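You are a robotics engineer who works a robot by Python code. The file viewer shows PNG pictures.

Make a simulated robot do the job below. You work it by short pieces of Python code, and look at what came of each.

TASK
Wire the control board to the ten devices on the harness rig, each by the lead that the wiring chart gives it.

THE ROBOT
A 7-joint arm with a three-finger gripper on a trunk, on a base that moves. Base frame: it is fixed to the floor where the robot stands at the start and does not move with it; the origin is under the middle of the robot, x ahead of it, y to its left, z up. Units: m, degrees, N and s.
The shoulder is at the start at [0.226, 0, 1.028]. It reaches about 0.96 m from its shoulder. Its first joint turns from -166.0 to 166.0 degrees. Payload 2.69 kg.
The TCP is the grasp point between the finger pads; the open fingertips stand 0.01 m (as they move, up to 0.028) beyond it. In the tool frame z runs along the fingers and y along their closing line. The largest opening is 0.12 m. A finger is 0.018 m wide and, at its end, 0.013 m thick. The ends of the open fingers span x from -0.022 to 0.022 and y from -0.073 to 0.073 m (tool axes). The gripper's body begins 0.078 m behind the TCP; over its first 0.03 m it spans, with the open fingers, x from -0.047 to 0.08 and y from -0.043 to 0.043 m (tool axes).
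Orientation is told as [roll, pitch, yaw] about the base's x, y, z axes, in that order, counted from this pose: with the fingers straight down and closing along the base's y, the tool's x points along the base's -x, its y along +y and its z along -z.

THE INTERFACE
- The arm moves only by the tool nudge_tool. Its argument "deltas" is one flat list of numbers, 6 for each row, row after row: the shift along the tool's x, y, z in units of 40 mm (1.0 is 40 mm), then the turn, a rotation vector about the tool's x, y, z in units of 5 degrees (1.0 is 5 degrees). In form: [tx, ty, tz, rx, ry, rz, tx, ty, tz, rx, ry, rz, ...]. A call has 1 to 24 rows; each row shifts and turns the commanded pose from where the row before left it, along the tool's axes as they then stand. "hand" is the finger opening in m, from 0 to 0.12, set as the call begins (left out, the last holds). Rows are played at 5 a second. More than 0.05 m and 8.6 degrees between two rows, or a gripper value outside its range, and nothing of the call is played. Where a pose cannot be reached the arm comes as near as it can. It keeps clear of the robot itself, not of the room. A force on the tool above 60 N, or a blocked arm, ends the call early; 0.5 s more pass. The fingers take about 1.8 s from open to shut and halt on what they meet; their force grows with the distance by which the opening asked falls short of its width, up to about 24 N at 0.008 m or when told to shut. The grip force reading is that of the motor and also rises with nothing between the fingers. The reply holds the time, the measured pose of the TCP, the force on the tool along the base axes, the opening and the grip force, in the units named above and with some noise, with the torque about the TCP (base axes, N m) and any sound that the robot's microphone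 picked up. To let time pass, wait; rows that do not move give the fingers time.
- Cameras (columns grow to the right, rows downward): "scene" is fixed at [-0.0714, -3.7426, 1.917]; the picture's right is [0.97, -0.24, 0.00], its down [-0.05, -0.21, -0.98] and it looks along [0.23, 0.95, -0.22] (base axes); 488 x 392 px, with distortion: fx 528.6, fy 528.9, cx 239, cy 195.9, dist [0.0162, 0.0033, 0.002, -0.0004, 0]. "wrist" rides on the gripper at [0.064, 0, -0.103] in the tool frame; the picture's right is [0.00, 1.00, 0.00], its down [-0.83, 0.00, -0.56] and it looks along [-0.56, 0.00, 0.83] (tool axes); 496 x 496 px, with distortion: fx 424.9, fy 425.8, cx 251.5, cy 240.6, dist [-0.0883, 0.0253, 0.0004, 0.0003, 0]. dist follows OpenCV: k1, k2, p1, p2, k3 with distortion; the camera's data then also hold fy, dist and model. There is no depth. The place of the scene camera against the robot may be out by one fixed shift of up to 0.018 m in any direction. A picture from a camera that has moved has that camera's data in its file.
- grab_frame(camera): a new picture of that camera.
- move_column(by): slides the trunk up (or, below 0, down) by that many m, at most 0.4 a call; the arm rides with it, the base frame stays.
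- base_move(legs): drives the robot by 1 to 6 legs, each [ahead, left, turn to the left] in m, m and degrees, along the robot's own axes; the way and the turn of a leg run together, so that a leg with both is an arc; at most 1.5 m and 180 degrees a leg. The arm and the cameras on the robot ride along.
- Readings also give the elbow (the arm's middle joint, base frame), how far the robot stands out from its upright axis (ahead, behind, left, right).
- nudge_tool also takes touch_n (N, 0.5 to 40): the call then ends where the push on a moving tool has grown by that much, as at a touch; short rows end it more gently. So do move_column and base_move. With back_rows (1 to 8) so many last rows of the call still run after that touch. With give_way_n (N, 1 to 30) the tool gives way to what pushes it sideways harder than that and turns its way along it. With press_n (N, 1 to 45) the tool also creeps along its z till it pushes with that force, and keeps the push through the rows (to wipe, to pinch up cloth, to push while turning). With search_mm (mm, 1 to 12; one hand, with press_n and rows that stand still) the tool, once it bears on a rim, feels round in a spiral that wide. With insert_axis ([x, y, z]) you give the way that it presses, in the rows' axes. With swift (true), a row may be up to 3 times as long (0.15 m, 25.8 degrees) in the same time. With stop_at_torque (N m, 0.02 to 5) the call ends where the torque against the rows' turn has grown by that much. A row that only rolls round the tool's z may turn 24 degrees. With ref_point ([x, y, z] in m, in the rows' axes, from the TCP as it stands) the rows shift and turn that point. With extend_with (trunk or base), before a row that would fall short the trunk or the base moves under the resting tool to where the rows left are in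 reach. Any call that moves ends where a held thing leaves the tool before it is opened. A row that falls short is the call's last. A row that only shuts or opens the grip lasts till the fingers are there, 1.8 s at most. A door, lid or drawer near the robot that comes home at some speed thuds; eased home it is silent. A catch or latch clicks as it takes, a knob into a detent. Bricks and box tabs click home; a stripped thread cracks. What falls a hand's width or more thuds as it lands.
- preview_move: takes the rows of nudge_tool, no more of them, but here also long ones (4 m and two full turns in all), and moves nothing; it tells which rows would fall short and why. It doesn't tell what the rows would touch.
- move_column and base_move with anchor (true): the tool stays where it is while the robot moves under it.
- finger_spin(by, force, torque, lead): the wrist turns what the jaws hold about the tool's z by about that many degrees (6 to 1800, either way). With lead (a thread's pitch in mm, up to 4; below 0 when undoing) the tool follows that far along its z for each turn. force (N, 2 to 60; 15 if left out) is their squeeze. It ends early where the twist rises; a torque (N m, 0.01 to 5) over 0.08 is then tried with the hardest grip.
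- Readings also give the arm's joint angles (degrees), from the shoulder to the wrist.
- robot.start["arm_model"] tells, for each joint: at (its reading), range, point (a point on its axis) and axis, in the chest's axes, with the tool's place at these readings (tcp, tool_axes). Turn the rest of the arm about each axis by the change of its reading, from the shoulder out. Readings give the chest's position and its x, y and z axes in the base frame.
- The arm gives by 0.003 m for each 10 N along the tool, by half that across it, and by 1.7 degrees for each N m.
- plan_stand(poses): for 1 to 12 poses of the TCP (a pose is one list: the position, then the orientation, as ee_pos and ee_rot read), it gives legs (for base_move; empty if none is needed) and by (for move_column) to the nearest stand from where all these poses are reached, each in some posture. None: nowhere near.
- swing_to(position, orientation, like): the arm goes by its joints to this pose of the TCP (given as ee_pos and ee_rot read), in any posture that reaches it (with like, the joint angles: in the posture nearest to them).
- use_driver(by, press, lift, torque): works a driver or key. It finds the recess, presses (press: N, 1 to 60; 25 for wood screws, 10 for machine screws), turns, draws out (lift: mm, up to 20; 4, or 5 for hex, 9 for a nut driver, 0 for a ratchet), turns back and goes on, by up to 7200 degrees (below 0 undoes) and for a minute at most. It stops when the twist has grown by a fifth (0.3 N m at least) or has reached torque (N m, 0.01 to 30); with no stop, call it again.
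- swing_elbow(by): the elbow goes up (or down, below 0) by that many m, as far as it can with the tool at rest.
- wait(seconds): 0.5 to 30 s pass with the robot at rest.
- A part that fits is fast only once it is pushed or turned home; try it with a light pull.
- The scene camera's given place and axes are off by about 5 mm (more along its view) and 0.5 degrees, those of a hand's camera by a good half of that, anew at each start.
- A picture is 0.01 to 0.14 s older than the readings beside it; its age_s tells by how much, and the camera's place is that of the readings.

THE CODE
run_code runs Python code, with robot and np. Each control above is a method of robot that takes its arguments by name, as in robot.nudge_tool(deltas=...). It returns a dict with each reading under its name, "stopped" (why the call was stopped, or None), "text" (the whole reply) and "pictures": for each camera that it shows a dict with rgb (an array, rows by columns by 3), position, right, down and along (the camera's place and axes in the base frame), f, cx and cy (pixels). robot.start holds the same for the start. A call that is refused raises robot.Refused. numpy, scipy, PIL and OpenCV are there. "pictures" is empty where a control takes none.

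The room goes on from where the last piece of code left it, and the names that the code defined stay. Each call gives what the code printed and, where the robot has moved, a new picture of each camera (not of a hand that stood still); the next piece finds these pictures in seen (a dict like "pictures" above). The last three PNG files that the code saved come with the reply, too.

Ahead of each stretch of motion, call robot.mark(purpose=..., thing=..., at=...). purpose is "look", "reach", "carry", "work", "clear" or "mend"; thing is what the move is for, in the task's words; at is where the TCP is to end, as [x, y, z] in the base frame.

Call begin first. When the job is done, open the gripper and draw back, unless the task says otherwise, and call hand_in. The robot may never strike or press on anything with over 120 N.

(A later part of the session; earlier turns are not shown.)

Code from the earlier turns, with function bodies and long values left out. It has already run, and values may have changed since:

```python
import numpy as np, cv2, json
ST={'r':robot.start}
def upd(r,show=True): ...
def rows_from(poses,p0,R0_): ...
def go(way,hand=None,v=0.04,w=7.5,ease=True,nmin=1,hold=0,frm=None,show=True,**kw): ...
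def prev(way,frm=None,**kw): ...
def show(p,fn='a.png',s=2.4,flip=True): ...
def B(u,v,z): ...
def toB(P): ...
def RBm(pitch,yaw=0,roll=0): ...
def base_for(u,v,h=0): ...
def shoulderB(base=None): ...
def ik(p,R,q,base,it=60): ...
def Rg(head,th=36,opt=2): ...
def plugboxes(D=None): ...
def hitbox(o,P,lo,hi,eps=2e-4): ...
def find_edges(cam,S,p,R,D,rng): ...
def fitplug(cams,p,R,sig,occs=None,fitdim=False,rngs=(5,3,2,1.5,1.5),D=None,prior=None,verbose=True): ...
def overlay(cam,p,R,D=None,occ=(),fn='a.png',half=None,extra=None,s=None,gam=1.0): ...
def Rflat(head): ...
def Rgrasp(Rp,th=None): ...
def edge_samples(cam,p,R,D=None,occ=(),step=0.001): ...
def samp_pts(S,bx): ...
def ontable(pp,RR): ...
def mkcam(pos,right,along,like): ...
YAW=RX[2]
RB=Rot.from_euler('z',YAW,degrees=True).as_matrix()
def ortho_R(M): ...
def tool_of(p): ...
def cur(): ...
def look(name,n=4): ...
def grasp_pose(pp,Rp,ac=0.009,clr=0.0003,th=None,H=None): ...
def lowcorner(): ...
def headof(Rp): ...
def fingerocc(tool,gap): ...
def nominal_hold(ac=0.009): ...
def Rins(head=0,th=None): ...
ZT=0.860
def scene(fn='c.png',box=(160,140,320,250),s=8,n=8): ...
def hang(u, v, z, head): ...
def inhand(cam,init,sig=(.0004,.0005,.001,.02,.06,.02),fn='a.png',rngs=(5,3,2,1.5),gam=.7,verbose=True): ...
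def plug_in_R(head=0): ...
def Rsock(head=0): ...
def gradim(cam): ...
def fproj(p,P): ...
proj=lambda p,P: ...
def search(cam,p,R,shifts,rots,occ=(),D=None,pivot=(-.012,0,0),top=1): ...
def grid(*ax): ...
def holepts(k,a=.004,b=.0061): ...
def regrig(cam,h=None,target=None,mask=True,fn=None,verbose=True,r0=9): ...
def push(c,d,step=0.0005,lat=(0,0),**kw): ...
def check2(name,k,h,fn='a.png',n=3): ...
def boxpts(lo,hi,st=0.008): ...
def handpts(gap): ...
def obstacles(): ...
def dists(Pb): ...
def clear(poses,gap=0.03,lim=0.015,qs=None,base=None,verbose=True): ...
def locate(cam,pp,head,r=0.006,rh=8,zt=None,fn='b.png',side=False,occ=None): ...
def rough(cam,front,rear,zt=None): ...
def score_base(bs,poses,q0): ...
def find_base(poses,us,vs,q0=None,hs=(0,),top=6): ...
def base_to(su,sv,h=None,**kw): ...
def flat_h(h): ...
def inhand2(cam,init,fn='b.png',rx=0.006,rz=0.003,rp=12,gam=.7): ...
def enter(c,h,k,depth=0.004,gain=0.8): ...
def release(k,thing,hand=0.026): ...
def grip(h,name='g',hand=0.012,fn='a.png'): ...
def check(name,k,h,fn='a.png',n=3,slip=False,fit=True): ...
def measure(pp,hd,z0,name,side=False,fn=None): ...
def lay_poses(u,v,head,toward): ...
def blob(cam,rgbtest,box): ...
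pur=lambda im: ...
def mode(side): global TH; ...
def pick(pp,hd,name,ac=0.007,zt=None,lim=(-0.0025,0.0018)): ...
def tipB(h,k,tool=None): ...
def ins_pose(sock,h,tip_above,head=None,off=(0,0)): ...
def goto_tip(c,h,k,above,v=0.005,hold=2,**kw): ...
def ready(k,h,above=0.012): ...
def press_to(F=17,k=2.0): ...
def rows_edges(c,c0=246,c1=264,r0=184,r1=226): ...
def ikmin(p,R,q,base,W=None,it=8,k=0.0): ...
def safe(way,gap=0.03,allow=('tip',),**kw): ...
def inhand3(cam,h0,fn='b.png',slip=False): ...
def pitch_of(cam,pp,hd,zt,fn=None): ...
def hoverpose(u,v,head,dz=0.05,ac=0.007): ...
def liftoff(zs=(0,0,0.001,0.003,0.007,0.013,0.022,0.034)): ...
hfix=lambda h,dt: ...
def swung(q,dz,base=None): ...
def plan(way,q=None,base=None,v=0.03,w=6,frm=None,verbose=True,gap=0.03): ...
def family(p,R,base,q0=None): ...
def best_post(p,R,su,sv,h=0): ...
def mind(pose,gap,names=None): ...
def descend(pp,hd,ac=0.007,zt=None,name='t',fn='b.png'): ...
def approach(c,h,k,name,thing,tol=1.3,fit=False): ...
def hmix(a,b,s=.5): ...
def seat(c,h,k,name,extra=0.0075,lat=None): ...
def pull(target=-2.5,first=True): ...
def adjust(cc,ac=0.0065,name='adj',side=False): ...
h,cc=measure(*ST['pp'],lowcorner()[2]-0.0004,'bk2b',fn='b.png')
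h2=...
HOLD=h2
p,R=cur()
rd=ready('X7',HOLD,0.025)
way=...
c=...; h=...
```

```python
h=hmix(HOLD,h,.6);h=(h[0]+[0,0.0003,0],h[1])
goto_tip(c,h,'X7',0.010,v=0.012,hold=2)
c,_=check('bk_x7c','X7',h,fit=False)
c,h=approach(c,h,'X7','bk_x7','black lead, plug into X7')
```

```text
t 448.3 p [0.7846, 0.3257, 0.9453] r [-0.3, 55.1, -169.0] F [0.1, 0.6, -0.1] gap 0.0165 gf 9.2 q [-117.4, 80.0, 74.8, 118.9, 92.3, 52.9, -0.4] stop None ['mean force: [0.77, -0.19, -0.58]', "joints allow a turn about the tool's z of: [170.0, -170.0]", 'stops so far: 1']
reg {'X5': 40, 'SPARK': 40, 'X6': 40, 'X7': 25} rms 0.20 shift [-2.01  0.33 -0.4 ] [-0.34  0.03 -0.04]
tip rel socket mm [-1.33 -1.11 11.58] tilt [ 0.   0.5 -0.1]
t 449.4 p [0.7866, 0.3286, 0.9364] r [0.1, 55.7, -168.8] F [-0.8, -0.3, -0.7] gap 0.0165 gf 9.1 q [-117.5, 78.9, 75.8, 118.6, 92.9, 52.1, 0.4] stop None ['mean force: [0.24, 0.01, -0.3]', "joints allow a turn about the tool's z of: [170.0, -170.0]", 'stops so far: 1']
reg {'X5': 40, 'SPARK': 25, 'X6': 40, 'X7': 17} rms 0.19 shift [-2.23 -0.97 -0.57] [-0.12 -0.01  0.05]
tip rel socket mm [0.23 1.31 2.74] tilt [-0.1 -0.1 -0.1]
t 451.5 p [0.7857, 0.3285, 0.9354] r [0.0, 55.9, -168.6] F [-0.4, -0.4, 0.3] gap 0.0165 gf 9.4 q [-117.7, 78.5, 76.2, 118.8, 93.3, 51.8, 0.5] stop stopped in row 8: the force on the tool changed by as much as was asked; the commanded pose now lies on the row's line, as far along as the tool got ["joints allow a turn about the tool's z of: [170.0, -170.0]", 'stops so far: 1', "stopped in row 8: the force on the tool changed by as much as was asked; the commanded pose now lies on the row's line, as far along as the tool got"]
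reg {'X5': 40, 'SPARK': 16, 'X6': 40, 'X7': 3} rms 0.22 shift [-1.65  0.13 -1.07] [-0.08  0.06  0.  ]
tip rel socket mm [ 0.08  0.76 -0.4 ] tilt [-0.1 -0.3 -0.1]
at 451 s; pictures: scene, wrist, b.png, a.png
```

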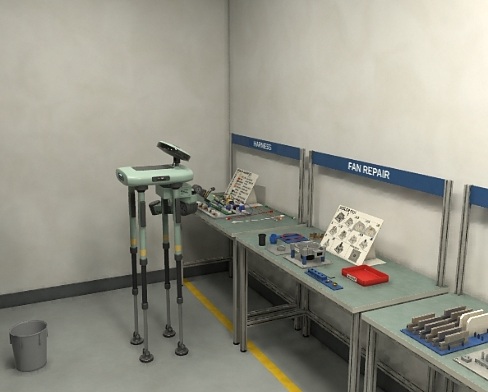

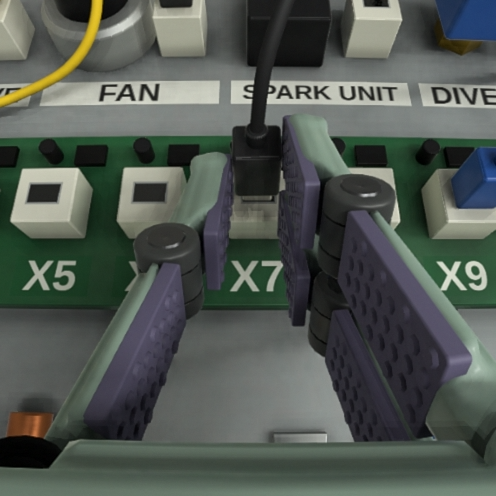

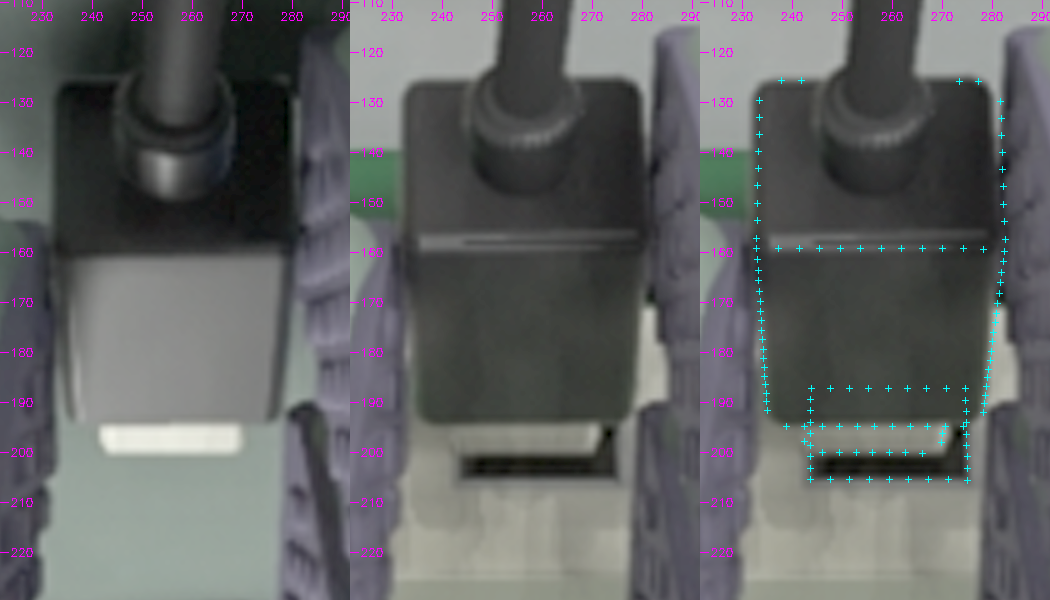

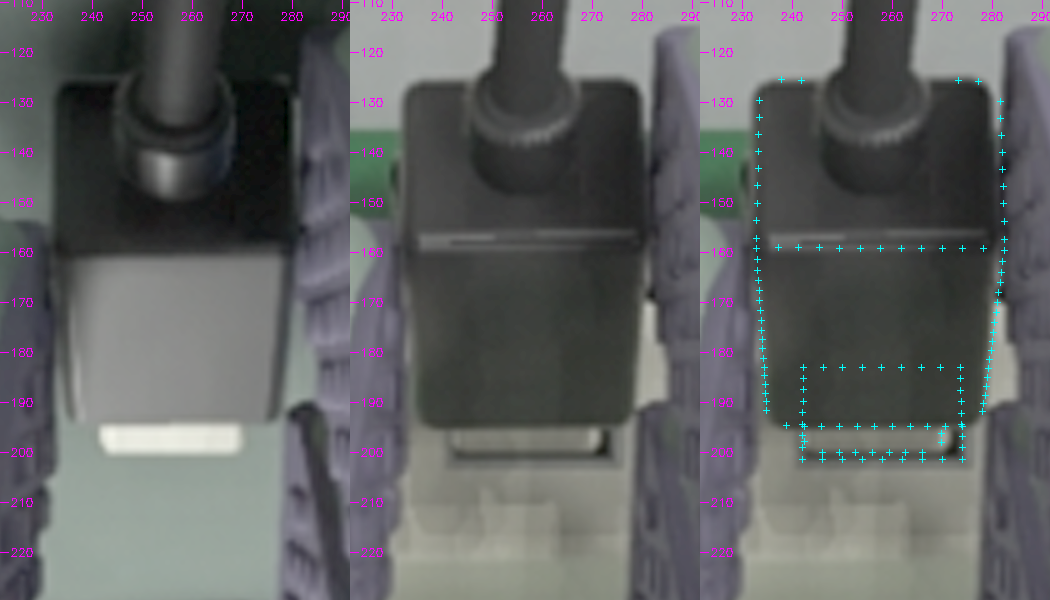

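```python
c,ok=seat(c,h,'X7','bk_x7s')
```

```text
t 455.4 p [0.7849, 0.3282, 0.9254] r [-0.2, 56.9, -169.0] F [-2.9, -4.1, 14.2] gap 0.0159 gf 24.1 q [-118.4, 76.9, 77.4, 119.2, 94.4, 50.4, 1.5] stop None ["joints allow a turn about the tool's z of: [170.0, -180.0]", 'heard: snap', 'stops so far: 1']
sank 10.3 mm
 up 6.8 mm -> -0.0 N []
 up 1.5 mm -> -1.7 N []
pull: rose 0.8 mm holds True
snapped True holds True
at 457 s; pictures: scene, wrist, a.png
```

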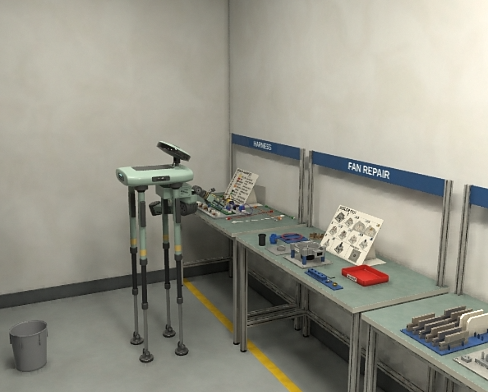

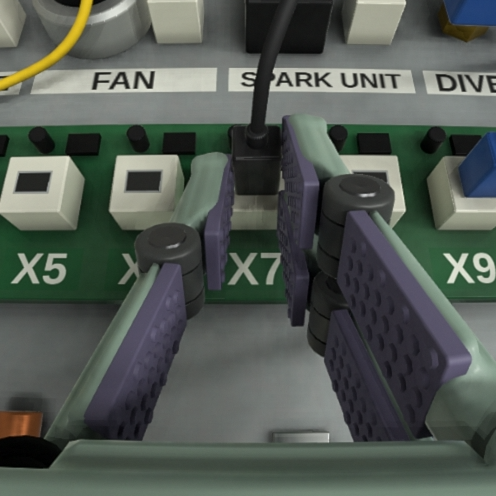

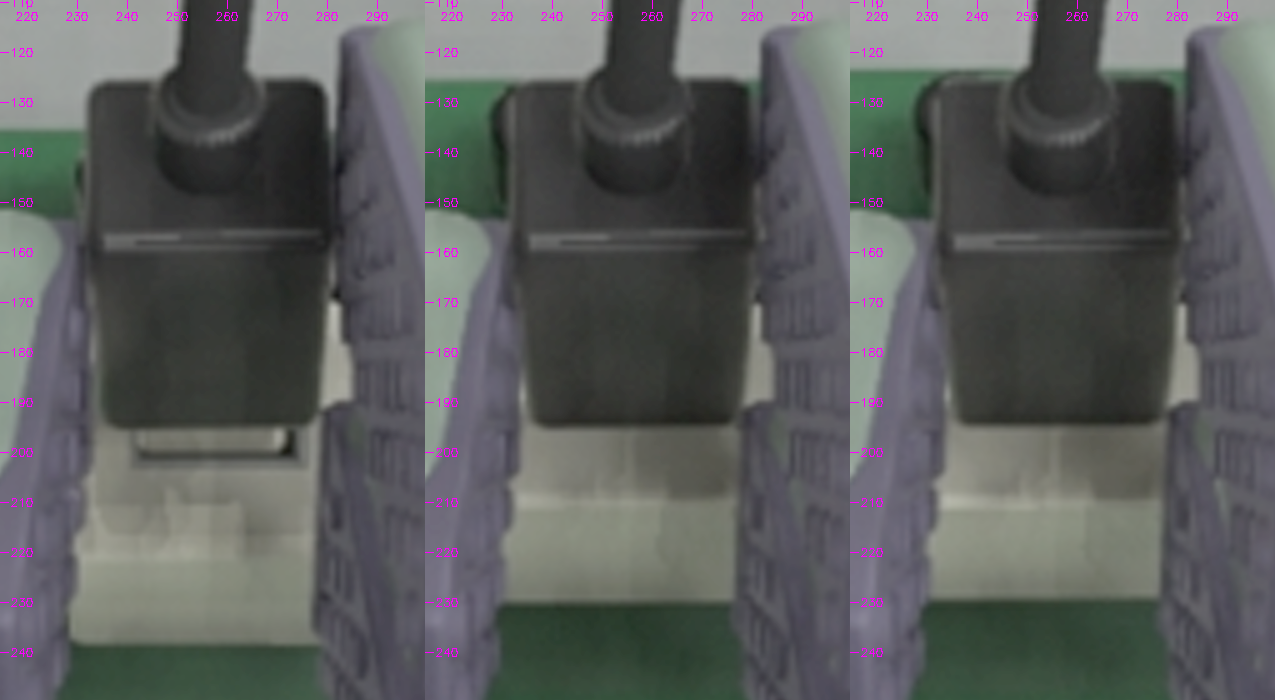

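```python
TH=33;p,R=cur();back=(p-R[:,2]*0.03+[0,0,0.035],R)
pR=B(-0.070,-0.490,ZT+.0065);hR=188.5
hv=hoverpose(-0.070,-0.490,hR,0.03)
way=[(B(-0.09,-0.30,1.04),RBm(45,181)),(B(-0.075,-0.47,1.02),RBm(-5,186)),(hv[0]+[0,0,0.03],hv[1]),hv]
plan([back]+way,verbose=2,gap=.024);print(prev([back]+way));print(mind(hoverpose(-0.070,-0.490,hR,0),.03))
```

```text
[-0.03 -0.25  0.94] [-118.   79.   76.  119.   92.   52.    1.] 0.000 [-0.57 -0.29  0.97]
[-0.04 -0.25  0.97] [-119.   80.   73.  119.   89.   54.    1.] 0.000 [-0.58 -0.29  0.98]
[-0.06 -0.26  0.99] [-120.   83.   70.  120.   86.   57.   -1.] 0.000 [-0.58 -0.29  1.  ]
[-0.07 -0.28  1.01] [-120.   88.   67.  122.   83.   61.   -5.] 0.000 [-0.59 -0.29  1.03]
[-0.08 -0.29  1.03] [-120.   92.   63.  123.   79.   65.   -8.] 0.000 [-0.59 -0.29  1.06]
[-0.09 -0.31  1.04] [-119.   96.   62.  123.   76.   69.  -12.] 0.000 [-0.58 -0.29  1.08]
[-0.09 -0.33  1.04] [-116.  101.   62.  123.   74.   72.  -16.] 0.000 [-0.56 -0.29  1.11]
[-0.09 -0.35  1.03] [-113.  105.   63.  122.   71.   76.  -19.] 0.000 [-0.54 -0.29  1.14]
[-0.08 -0.37  1.03] [-110.  109.   64.  121.   68.   79.  -23.] 0.000 [-0.52 -0.29  1.16]
[-0.08 -0.39  1.03] [-106.  113.   65.  119.   65.   83.  -25.] 0.000 [-0.49 -0.29  1.18]
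[-0.08 -0.41  1.03] [-101.  116.   67.  117.   61.   86.  -28.] 0.000 [-0.46 -0.3   1.2 ]
[-0.08 -0.43  1.02] [-96. 119.  70. 115.  58.  89. -30.] 0.000 [-0.44 -0.31  1.21]
[-0.08 -0.45  1.02] [-91. 122.  73. 112.  54.  92. -33.] 0.000 [-0.41 -0.32  1.23]
[-0.07 -0.47  1.02] [-86. 123.  77. 109.  51.  95. -34.] 0.000 [-0.38 -0.32  1.23]
[-0.07 -0.47  1.  ] [-80. 123.  82. 106.  49.  98. -35.] 0.000 [-0.35 -0.33  1.23]
[-0.06 -0.48  0.99] [-75. 122.  87. 102.  48. 101. -35.] 0.000 [-0.32 -0.33  1.22]
[-0.05 -0.48  0.97] [-70. 120.  92.  97.  46. 105. -35.] 0.000 [-0.29 -0.34  1.21]
[-0.05 -0.48  0.96] [-65. 118.  96.  93.  45. 108. -35.] 0.000 [-0.27 -0.34  1.19]
[-0.05 -0.49  0.94] [-63. 115.  99.  92.  46. 108. -35.] 0.000 [-0.26 -0.34  1.18]
[-0.05 -0.49  0.93] [-63. 115. 100.  93.  47. 107. -36.] 0.000 [-0.25 -0.34  1.17]
plan: err 0.000 margin 1 elbow z 0.97 elbow by body z 1.23 [-63. 115. 100.  93.  47. 107. -36.] rows 20 near {('body', 'elbow'): (0, np.float64(1.23))}
every row is in reach
{}
at 457 s; pictures: scene, wrist
```

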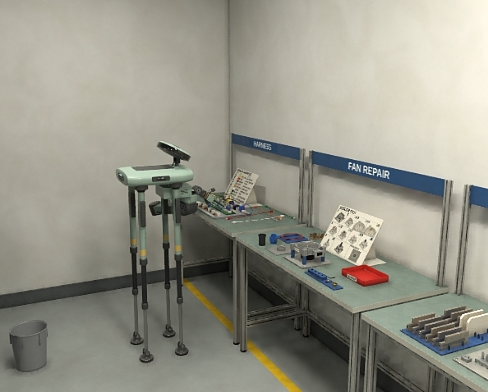

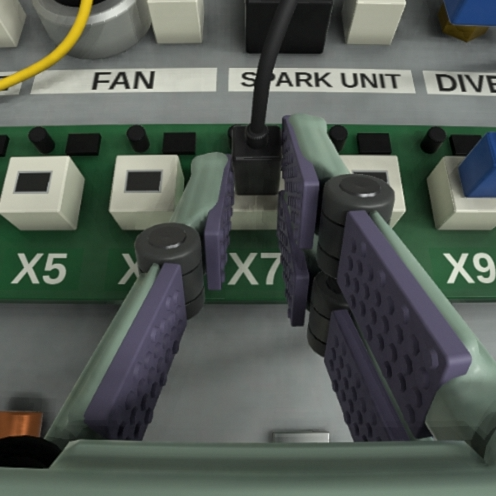

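```python
plan([back],verbose=False);qb=ST['qplan']
way=[(B(-0.09,-0.31,1.03),RBm(50,181)),(B(-0.08,-0.475,0.99),RBm(15,186)),(hv[0]+[0,0,0.02],RBm(-25,188)),hv]
for dz in (-0.08,-0.11,-0.14):
    res=plan(way,q=swung(qb,dz),frm=back,gap=.03)
    if not res: break
print(dz)
if not res:
    release('X7','black lead at X7',hand=0.024)
    go([back],v=0.02)
    robot.mark(purpose='reach',thing='red lead, plug for X2',at=list(hv[0]-[0,0,0.03]))
    upd(robot.swing_elbow(by=dz))
    if safe(way):
        go(way,hand=0.03,hold=1,w=6.5)
        cam=look('rd_h',3);show(cam)
        pp,hd=locate(cam,pR,hR,r=.009,rh=8);pitch_of(cam,pp,hd,ZT)
```

```text
plan: err 0.000 margin 0 elbow z 0.91 elbow by body z 1.13 [-64. 104.  90.  93.  54. 115. -42.] rows 18 near {}
-0.08
t 457.6 p [0.7866, 0.3289, 0.9294] r [-0.7, 55.7, -169.4] F [0.6, 0.1, -0.2] gap 0.0239 gf 0.0 q [-117.8, 78.1, 76.9, 118.8, 94.1, 51.5, 0.9] stop None ['mean force: [-0.72, -0.93, -0.27]', "joints allow a turn about the tool's z of: [170.0, -170.0]", 'stops so far: 1']
t 458.9 p [0.7619, 0.3218, 0.9792] r [0.2, 55.6, -168.9] F [0.6, 0.7, -0.7] gap 0.0239 gf 0.0 q [-120.2, 81.3, 70.8, 120.0, 87.2, 55.4, 0.9] stop None ["joints allow a turn about the tool's z of: [170.0, -10.0]", 'stops so far: 1']
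t 460.0 p [0.7617, 0.3218, 0.9795] r [0.2, 55.5, -168.7] F [-0.2, 0.1, -0.7] gap 0.0239 gf 0.0 q [-113.7, 67.5, 60.2, 120.0, 95.6, 70.5, 1.4] stop None ['stops so far: 1']
plan: err 0.000 margin 0 elbow z 0.91 elbow by body z 1.13 [-64. 104.  90.  93.  54. 115. -42.] rows 18 near {}
t 463.8 p [0.8165, 0.0948, 0.9253] r [0.4, -33.2, -160.4] F [0.0, -0.9, 0.9] gap 0.0302 gf 0.1 q [-64.0, 108.0, 92.8, 92.3, 51.2, 112.8, -39.9] stop None ["joints allow a turn about the tool's z of: [210.0, -140.0]", 'stops so far: 1']
search score 0.623 [-1.0883  0.2303  0.    ] (0, 0, np.float64(1.0))
fit n 112 rms 0.28 d [-0.4   0.1   0.01] [-0.   0.  -0.6] sd [0.16 0.04 0.1 ] [0.1 0.1 0.2] {}
plug at [-0.0685 -0.4902  0.8666] heading -171.1
search score 0.662 [-0.4  -0.01  0.  ] (0, np.float64(2.0), 0)
fit n 110 rms 0.21 d [0.1  0.01 0.08] [-0.   0.3  0. ] sd [0.16 0.04 0.12] [0.2 0.3 0.2] {}
tail up 2.3
at 464 s; pictures: scene, wrist, a.png, b.png
```

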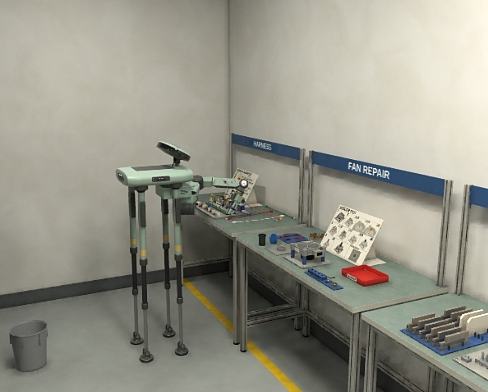

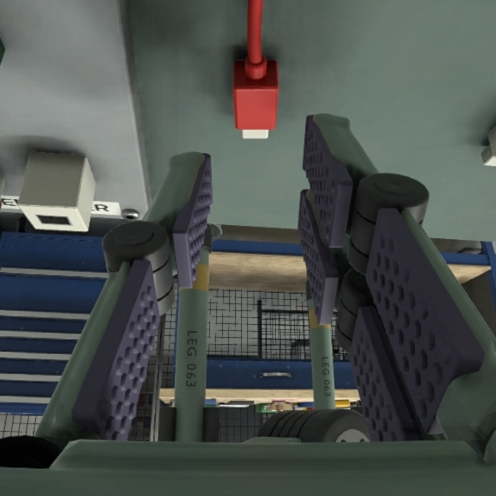

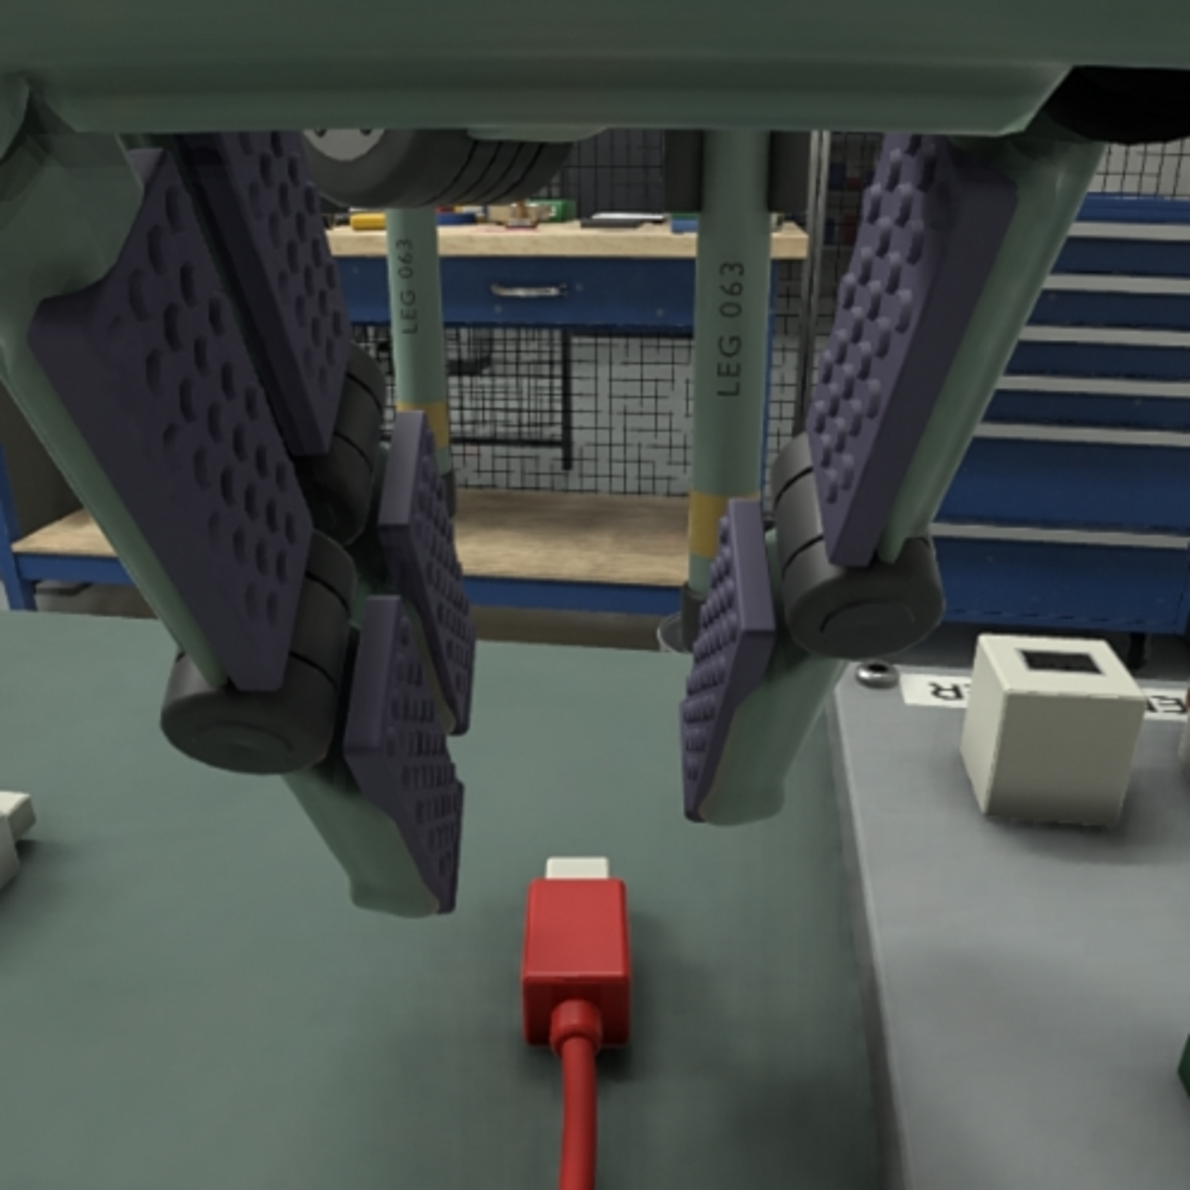

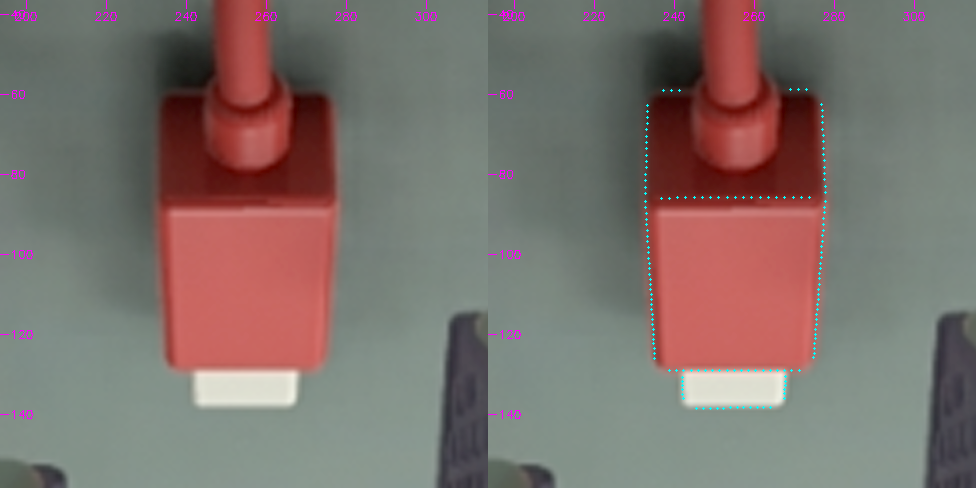

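```python
HOLD=pick(pp,hd,'rd1',ac=0.0071,lim=(-0.0013,0.0008))
if HOLD is not None:
    robot.mark(purpose='carry',thing='red lead, plug for X2',at=list(ins_pose('X2',HOLD,0.012)[0]))
    liftoff();cam=look('rd1_lift',2);h2=inhand3(cam,HOLD,fn='c.png')
```

```text
t 466.9 p [0.8151, 0.0954, 0.8958] r [0.0, -32.8, -159.2] F [-0.1, 0.1, 0.6] gap 0.0302 gf 0.0 q [-64.3, 108.7, 97.6, 94.1, 51.6, 107.7, -38.9] stop stopped in row 13: the force on the tool changed by as much as was asked; the commanded pose now lies on the row's line, as far along as the tool got ["joints allow a turn about the tool's z of: [210.0, -140.0]", 'stops so far: 1', "stopped in row 13: the force on the tool changed by as much as was asked; the commanded pose now lies on the row's line, as far along as the tool got"]
corner [-0.0397 -0.4982  0.8606]
search score 0.628 [ 1.4 -0.7  0. ] (0, 0, np.float64(-1.0))
fit n 107 rms 0.22 d [-0.81  0.06  0.01] [0.  0.  0.7] sd [0.18 0.04 0.09] [0.1 0.1 0.2] {}
plug at [-0.0692 -0.4896  0.8669] heading -171.4
finger corner a,lat,h [ 7.3 -1.9  7.3]
t 467.9 p [0.8151, 0.0954, 0.8959] r [0.0, -32.8, -159.2] F [0.1, 0.5, -0.5] gap 0.0158 gf 9.6 q [-64.3, 108.7, 97.5, 94.1, 51.6, 107.7, -38.9] stop None ['mean force: [0.0, 0.0, 0.31]', "joints allow a turn about the tool's z of: [210.0, -140.0]", 'stops so far: 1']
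search score 0.633 [0.   0.   0.45] (0, np.float64(2.0), 0)
in hand [-4.66 -0.01 37.69] tip [-12.72  -0.01  43.27] turn [-0.   1.7 -0. ] finger corner a,h [7.3 6.7] W 15.43
t 469.9 p [0.8138, 0.0955, 0.9294] r [-0.1, -32.7, -159.1] F [-0.7, 0.3, 0.3] gap 0.0158 gf 9.3 q [-64.6, 111.2, 95.2, 93.0, 49.0, 110.3, -39.0] stop None ["joints allow a turn about the tool's z of: [210.0, -140.0]", 'stops so far: 1']
search score 0.676 [ 0.  0. -0.] (0, np.float64(0.0), 0)
in hand [-4.64  0.01 37.68] tip [-12.71   0.02  43.25] turn [-0.   1.6 -0. ] finger corner a,h [7.3 6.8] W 15.39
at 470 s; pictures: scene, wrist, b.png, a.png, c.png
```

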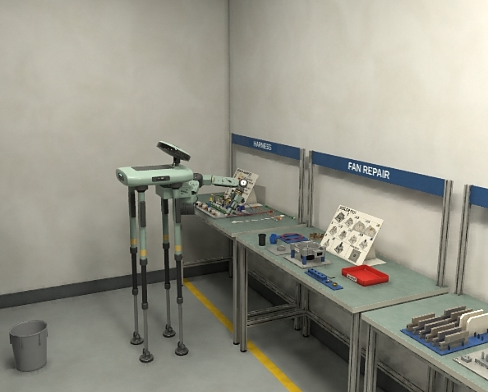

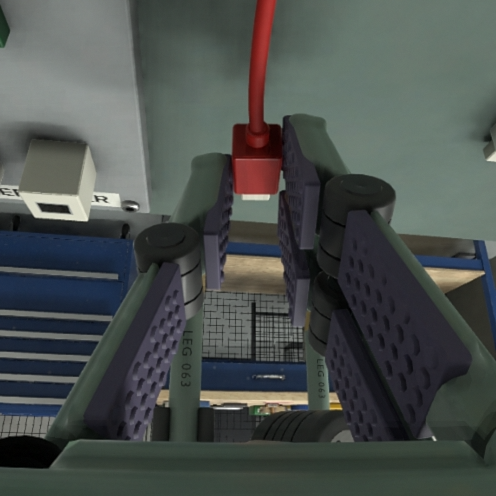

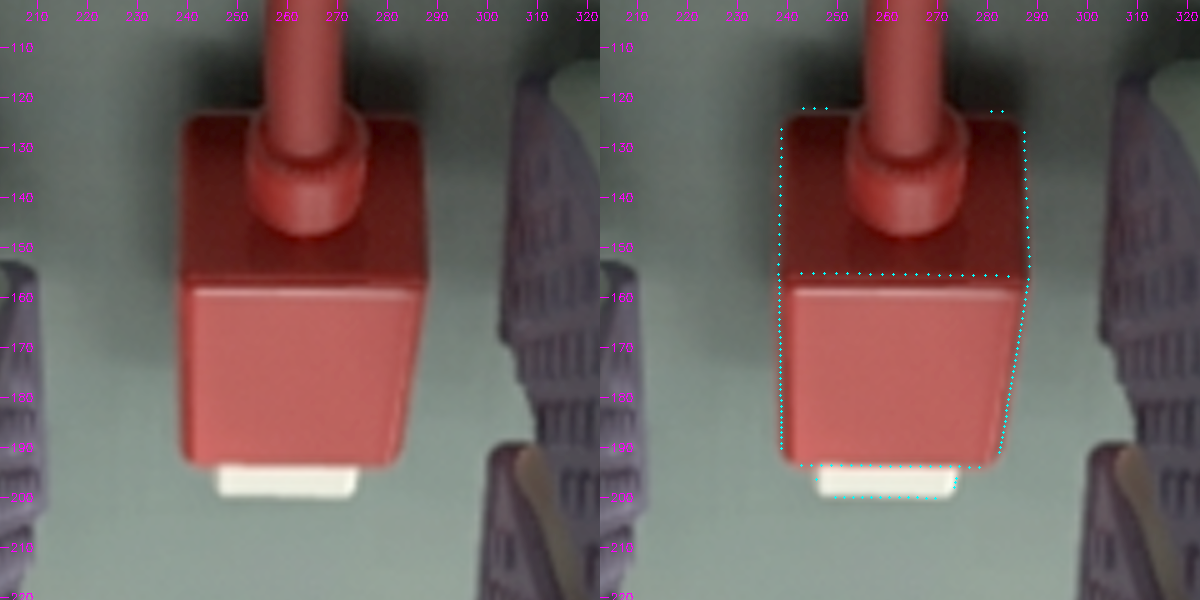

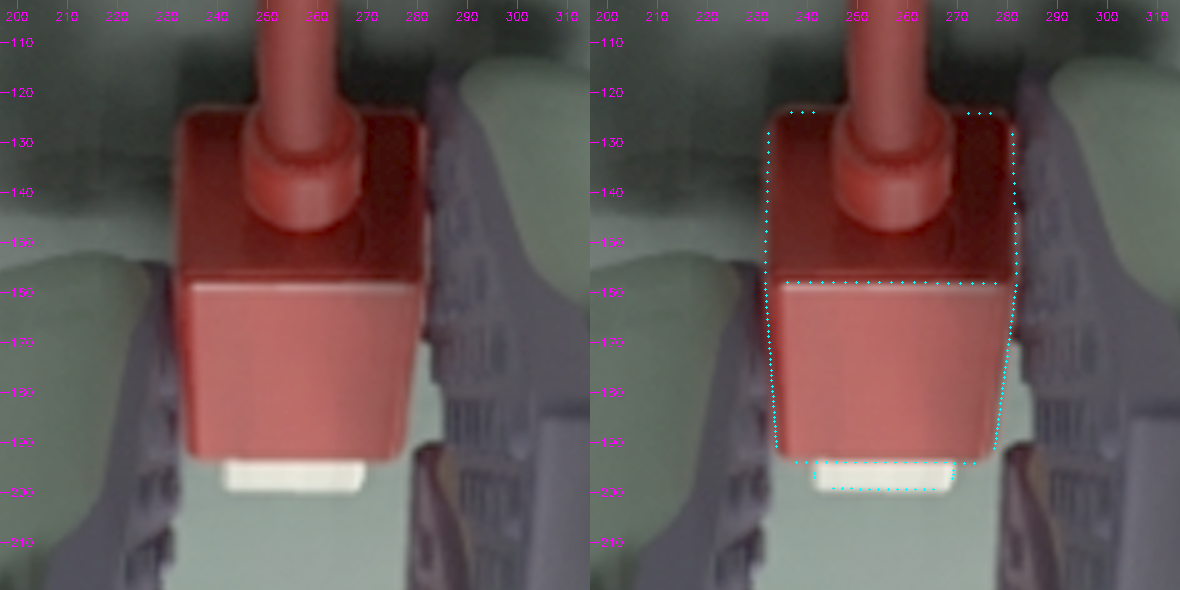

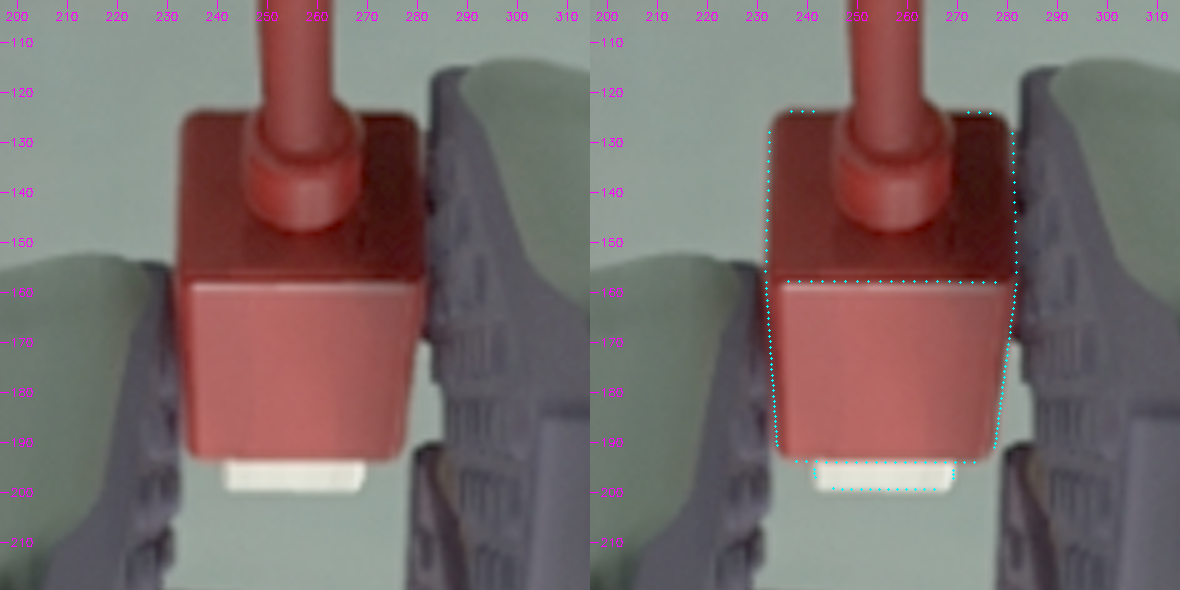

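```python
TH=34;HOLD=h2;p,R=cur()
wayA=[(B(0.03,-0.515,0.95),RBm(-15,190)),(B(0.20,-0.53,1.03),RBm(45,190)),(B(0.245,-0.50,1.25),Rins(15)),(B(0.185,-0.44,1.39),Rins(18))]
plan(wayA,verbose=2,gap=.016);print(prev(wayA));qA=ST['qplan']
su,sv=-0.50,-0.22;b=base_for(su,sv,ST['r']['robot x, y, heading'][2]-YAW);sh=shoulderB()
pA=(wayA[-1][0]+RB@[su-sh[0],sv-sh[1],0],wayA[-1][1])
L=lay_poses(0.08,0.265,55,(0.02,-0.02));rd=ready('X2',HOLD)
wayB=[(B(0.05,0.15,1.33),Rins(45)),(L[0][0]+[0,0,.015],L[0][1])]+L+[(B(0.0,0.02,1.07),Rins(28))]+rd
plan(wayB,q=qA,base=b,frm=pA,verbose=2,gap=.016);print(toB(pA[0]))
```

```text
[-0.04 -0.49  0.93] [-63. 111.  95.  92.  50. 109. -39.] 0.000 [-0.25 -0.33  1.16]
[-0.01 -0.5   0.94] [-62. 112.  93.  91.  53. 106. -40.] 0.000 [-0.25 -0.34  1.16]
[ 0.01 -0.51  0.95] [-61. 113.  92.  90.  55. 102. -40.] 0.000 [-0.24 -0.35  1.17]
[ 0.04 -0.52  0.95] [-60. 114.  91.  90.  58.  99. -41.] 0.000 [-0.24 -0.35  1.17]
[ 0.05 -0.52  0.96] [-61. 115.  90.  91.  60.  95. -41.] 0.000 [-0.24 -0.35  1.18]
[ 0.07 -0.52  0.97] [-61. 116.  89.  92.  63.  91. -42.] 0.000 [-0.25 -0.35  1.19]
[ 0.09 -0.52  0.98] [-62. 117.  88.  93.  66.  87. -43.] 0.000 [-0.25 -0.35  1.19]
[ 0.1  -0.52  0.98] [-62. 117.  87.  95.  70.  83. -45.] 0.000 [-0.26 -0.35  1.2 ]
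[ 0.12 -0.52  0.99] [-63. 118.  86.  96.  74.  79. -46.] 0.000 [-0.26 -0.35  1.2 ]
[ 0.14 -0.52  1.  ] [-63. 118.  86.  98.  78.  75. -48.] 0.000 [-0.26 -0.35  1.2 ]
[ 0.15 -0.53  1.01] [-64. 119.  86.  99.  82.  70. -51.] 0.000 [-0.26 -0.35  1.2 ]
[ 0.17 -0.53  1.02] [-64. 119.  87. 100.  87.  66. -54.] 0.000 [-0.27 -0.35  1.21]
[ 0.18 -0.53  1.02] [-64. 120.  87. 102.  93.  62. -58.] 0.000 [-0.27 -0.36  1.21]
[ 0.2  -0.53  1.03] [-63. 120.  88. 102.  98.  59. -61.] 0.000 [-0.26 -0.36  1.21]
[ 0.21 -0.53  1.06] [-63. 121.  87. 100.  97.  59. -60.] 0.000 [-0.27 -0.36  1.22]
[ 0.21 -0.52  1.09] [-63. 123.  85.  97.  96.  60. -58.] 0.000 [-0.27 -0.37  1.23]
[ 0.22 -0.52  1.12] [-62. 124.  84.  94.  95.  61. -57.] 0.000 [-0.27 -0.37  1.23]
[ 0.22 -0.51  1.15] [-61. 124.  82.  91.  95.  63. -55.] 0.000 [-0.26 -0.38  1.23]
[ 0.23 -0.51  1.17] [-60. 124.  80.  87.  96.  65. -53.] 0.000 [-0.26 -0.38  1.23]
[ 0.23 -0.51  1.2 ] [-59. 124.  78.  84.  97.  67. -51.] 0.000 [-0.25 -0.39  1.24]
[ 0.24 -0.5   1.23] [-57. 124.  76.  79.  98.  69. -49.] 0.000 [-0.24 -0.39  1.24]
[ 0.24 -0.5   1.26] [-55. 124.  73.  75.  99.  72. -46.] 0.000 [-0.24 -0.4   1.24]
[ 0.23 -0.49  1.28] [-55. 124.  70.  73.  99.  75. -43.] 0.000 [-0.24 -0.4   1.24]
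[ 0.22 -0.48  1.31] [-55. 124.  66.  70. 100.  78. -40.] 0.000 [-0.24 -0.4   1.24]
[ 0.21 -0.47  1.33] [-54. 124.  62.  67. 102.  82. -37.] 0.000 [-0.24 -0.4   1.24]
[ 0.2  -0.45  1.36] [-52. 124.  58.  63. 104.  86. -34.] 0.000 [-0.23 -0.41  1.24]
[ 0.19 -0.44  1.38] [-49. 124.  53.  58. 109.  90. -30.] 0.000 [-0.23 -0.42  1.25]
[ 0.18 -0.44  1.39] [-48. 124.  51.  56. 111.  91. -28.] 0.000 [-0.22 -0.42  1.25]
plan: err 0.000 margin 0 elbow z 1.16 elbow by body z 0.00 [-48. 124.  51.  56. 111.  91. -28.] rows 28 near {}
every row is in reach
[ 0.12 -0.03  1.39] [-49. 124.  51.  57. 112.  92. -29.] 0.000 [-0.29 -0.02  1.25]
[ 0.11 -0.01  1.38] [-53. 123.  51.  59. 113.  92. -31.] 0.000 [-0.3  -0.01  1.24]
[0.1  0.02 1.37] [-56. 122.  51.  62. 114.  93. -33.] 0.000 [-0.31  0.01  1.24]
[0.09 0.04 1.36] [-58. 121.  51.  63. 115.  93. -35.] 0.000 [-0.32  0.02  1.23]
[0.08 0.07 1.35] [-61. 120.  52.  65. 116.  94. -37.] 0.000 [-0.33  0.03  1.23]
[0.07 0.1  1.35] [-63. 119.  52.  66. 117.  94. -38.] 0.000 [-0.33  0.04  1.22]
[0.06 0.12 1.34] [-65. 118.  53.  66. 118.  94. -39.] 0.000 [-0.34  0.04  1.22]
[0.05 0.15 1.33] [-67. 117.  54.  67. 120.  94. -41.] 0.000 [-0.35  0.05  1.21]
[0.04 0.16 1.31] [-69. 115.  55.  70. 121.  95. -44.] 0.000 [-0.36  0.06  1.2 ]
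[0.04 0.18 1.28] [-71. 113.  56.  74. 123.  95. -48.] 0.000 [-0.36  0.07  1.19]
[0.03 0.19 1.25] [-73. 111.  58.  77. 125.  95. -51.] 0.000 [-0.37  0.08  1.17]
[0.03 0.19 1.23] [-74. 108.  59.  82. 126.  95. -54.] 0.000 [-0.38  0.09  1.16]
[0.03 0.18 1.2 ] [-75. 106.  60.  87. 127.  96. -58.] 0.000 [-0.38  0.1   1.15]
[0.02 0.16 1.19] [-76. 105.  60.  93. 127.  99. -62.] 0.000 [-0.38  0.1   1.14]
[0.02 0.13 1.17] [-76. 104.  60.  98. 127. 101. -66.] 0.000 [-0.38  0.11  1.13]
[0.01 0.11 1.16] [-76. 103.  61. 102. 127. 103. -69.] 0.000 [-0.38  0.11  1.13]
[0.01 0.09 1.14] [-78. 100.  60. 108. 126. 101. -68.] 0.000 [-0.39  0.12  1.11]
[0.01 0.07 1.12] [-80.  98.  60. 113. 126.  98. -67.] 0.000 [-0.4   0.12  1.09]
[0.   0.05 1.1 ] [-81.  95.  60. 118. 125.  95. -65.] 0.000 [-0.41  0.13  1.08]
[0.   0.03 1.08] [-83.  92.  60. 122. 125.  92. -62.] 0.000 [-0.42  0.13  1.06]
[-0.    0.01  1.06] [-85.  89.  61. 126. 124.  88. -59.] 0.000 [-0.43  0.14  1.04]
[-0.01  0.    1.04] [-87.  85.  62. 129. 124.  84. -55.] 0.000 [-0.45  0.14  1.02]
[-0.01 -0.01  1.02] [-90.  82.  63. 131. 122.  80. -50.] 0.000 [-0.46  0.14  0.99]
[-0.02 -0.02  1.  ] [-92.  79.  65. 133. 121.  76. -45.] 0.000 [-0.48  0.14  0.97]
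[-0.03 -0.04  0.98] [-94.  76.  67. 135. 119.  73. -39.] 0.000 [-0.49  0.13  0.95]
[-0.03 -0.04  0.96] [-96.  73.  70. 136. 121.  70. -36.] 0.000 [-0.5   0.13  0.93]
[-0.03 -0.04  0.95] [-97.  72.  72. 136. 123.  70. -36.] 0.000 [-0.5   0.13  0.93]
plan: err 0.000 margin 0 elbow z 0.93 elbow by body z 1.22 [-97.  72.  72. 136. 123.  70. -36.] rows 27 near {('body', 'elbow'): (0, np.float64(1.22))}
[ 0.1228 -0.0428  1.39  ]
at 470 s; pictures: scene, wrist
```

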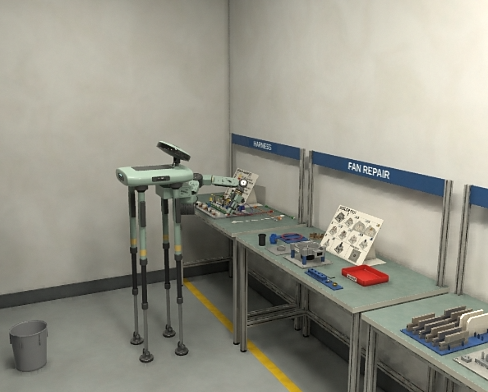

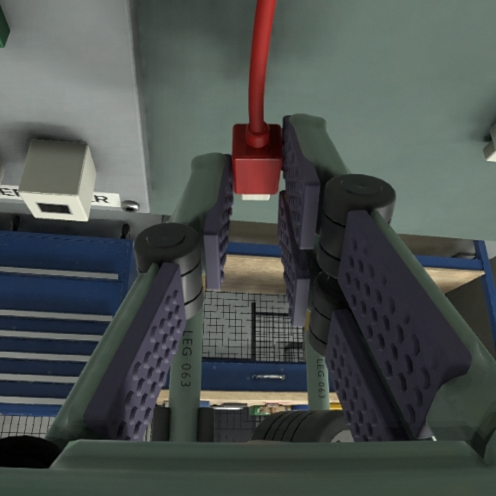

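```python
r=go(wayA,v=0.028,w=6);print(toB(np.array(r['elbow'])))
cam=look('rd_hang',1);h2=inhand3(cam,HOLD,fn=None);show(cam,flip=False);scene(box=(180,110,310,235),s=10,n=1)
```

```text
t 473.1 p [1.0655, 0.102, 1.0423] r [0.0, 45.1, -158.6] F [0.3, 0.0, 0.2] gap 0.0158 gf 9.1 q [-62.2, 110.1, 78.6, 101.1, 105.0, 70.1, -57.6] stop None ["joints allow a turn about the tool's z of: [230.0, -150.0]", 'stops so far: 1']
t 476.5 p [1.0368, 0.1824, 1.391] r [-0.3, 55.6, -151.1] F [0.2, 0.2, 0.5] gap 0.0158 gf 9.4 q [-44.2, 122.4, 46.5, 53.1, 118.0, 94.7, -25.4] stop None ["joints allow a turn about the tool's z of: [200.0, -160.0]", 'stops so far: 1']
[-0.2078 -0.4363  1.2378]
search score 0.570 [ 0.  0. -0.] (0, np.float64(0.0), 0)
in hand [-4.56  0.02 37.72] tip [-12.63   0.02  43.28] turn [0.  0.6 0. ] finger corner a,h [7.3 6.8] W 15.32
at 478 s; pictures: scene, wrist, a.png, c.png
```

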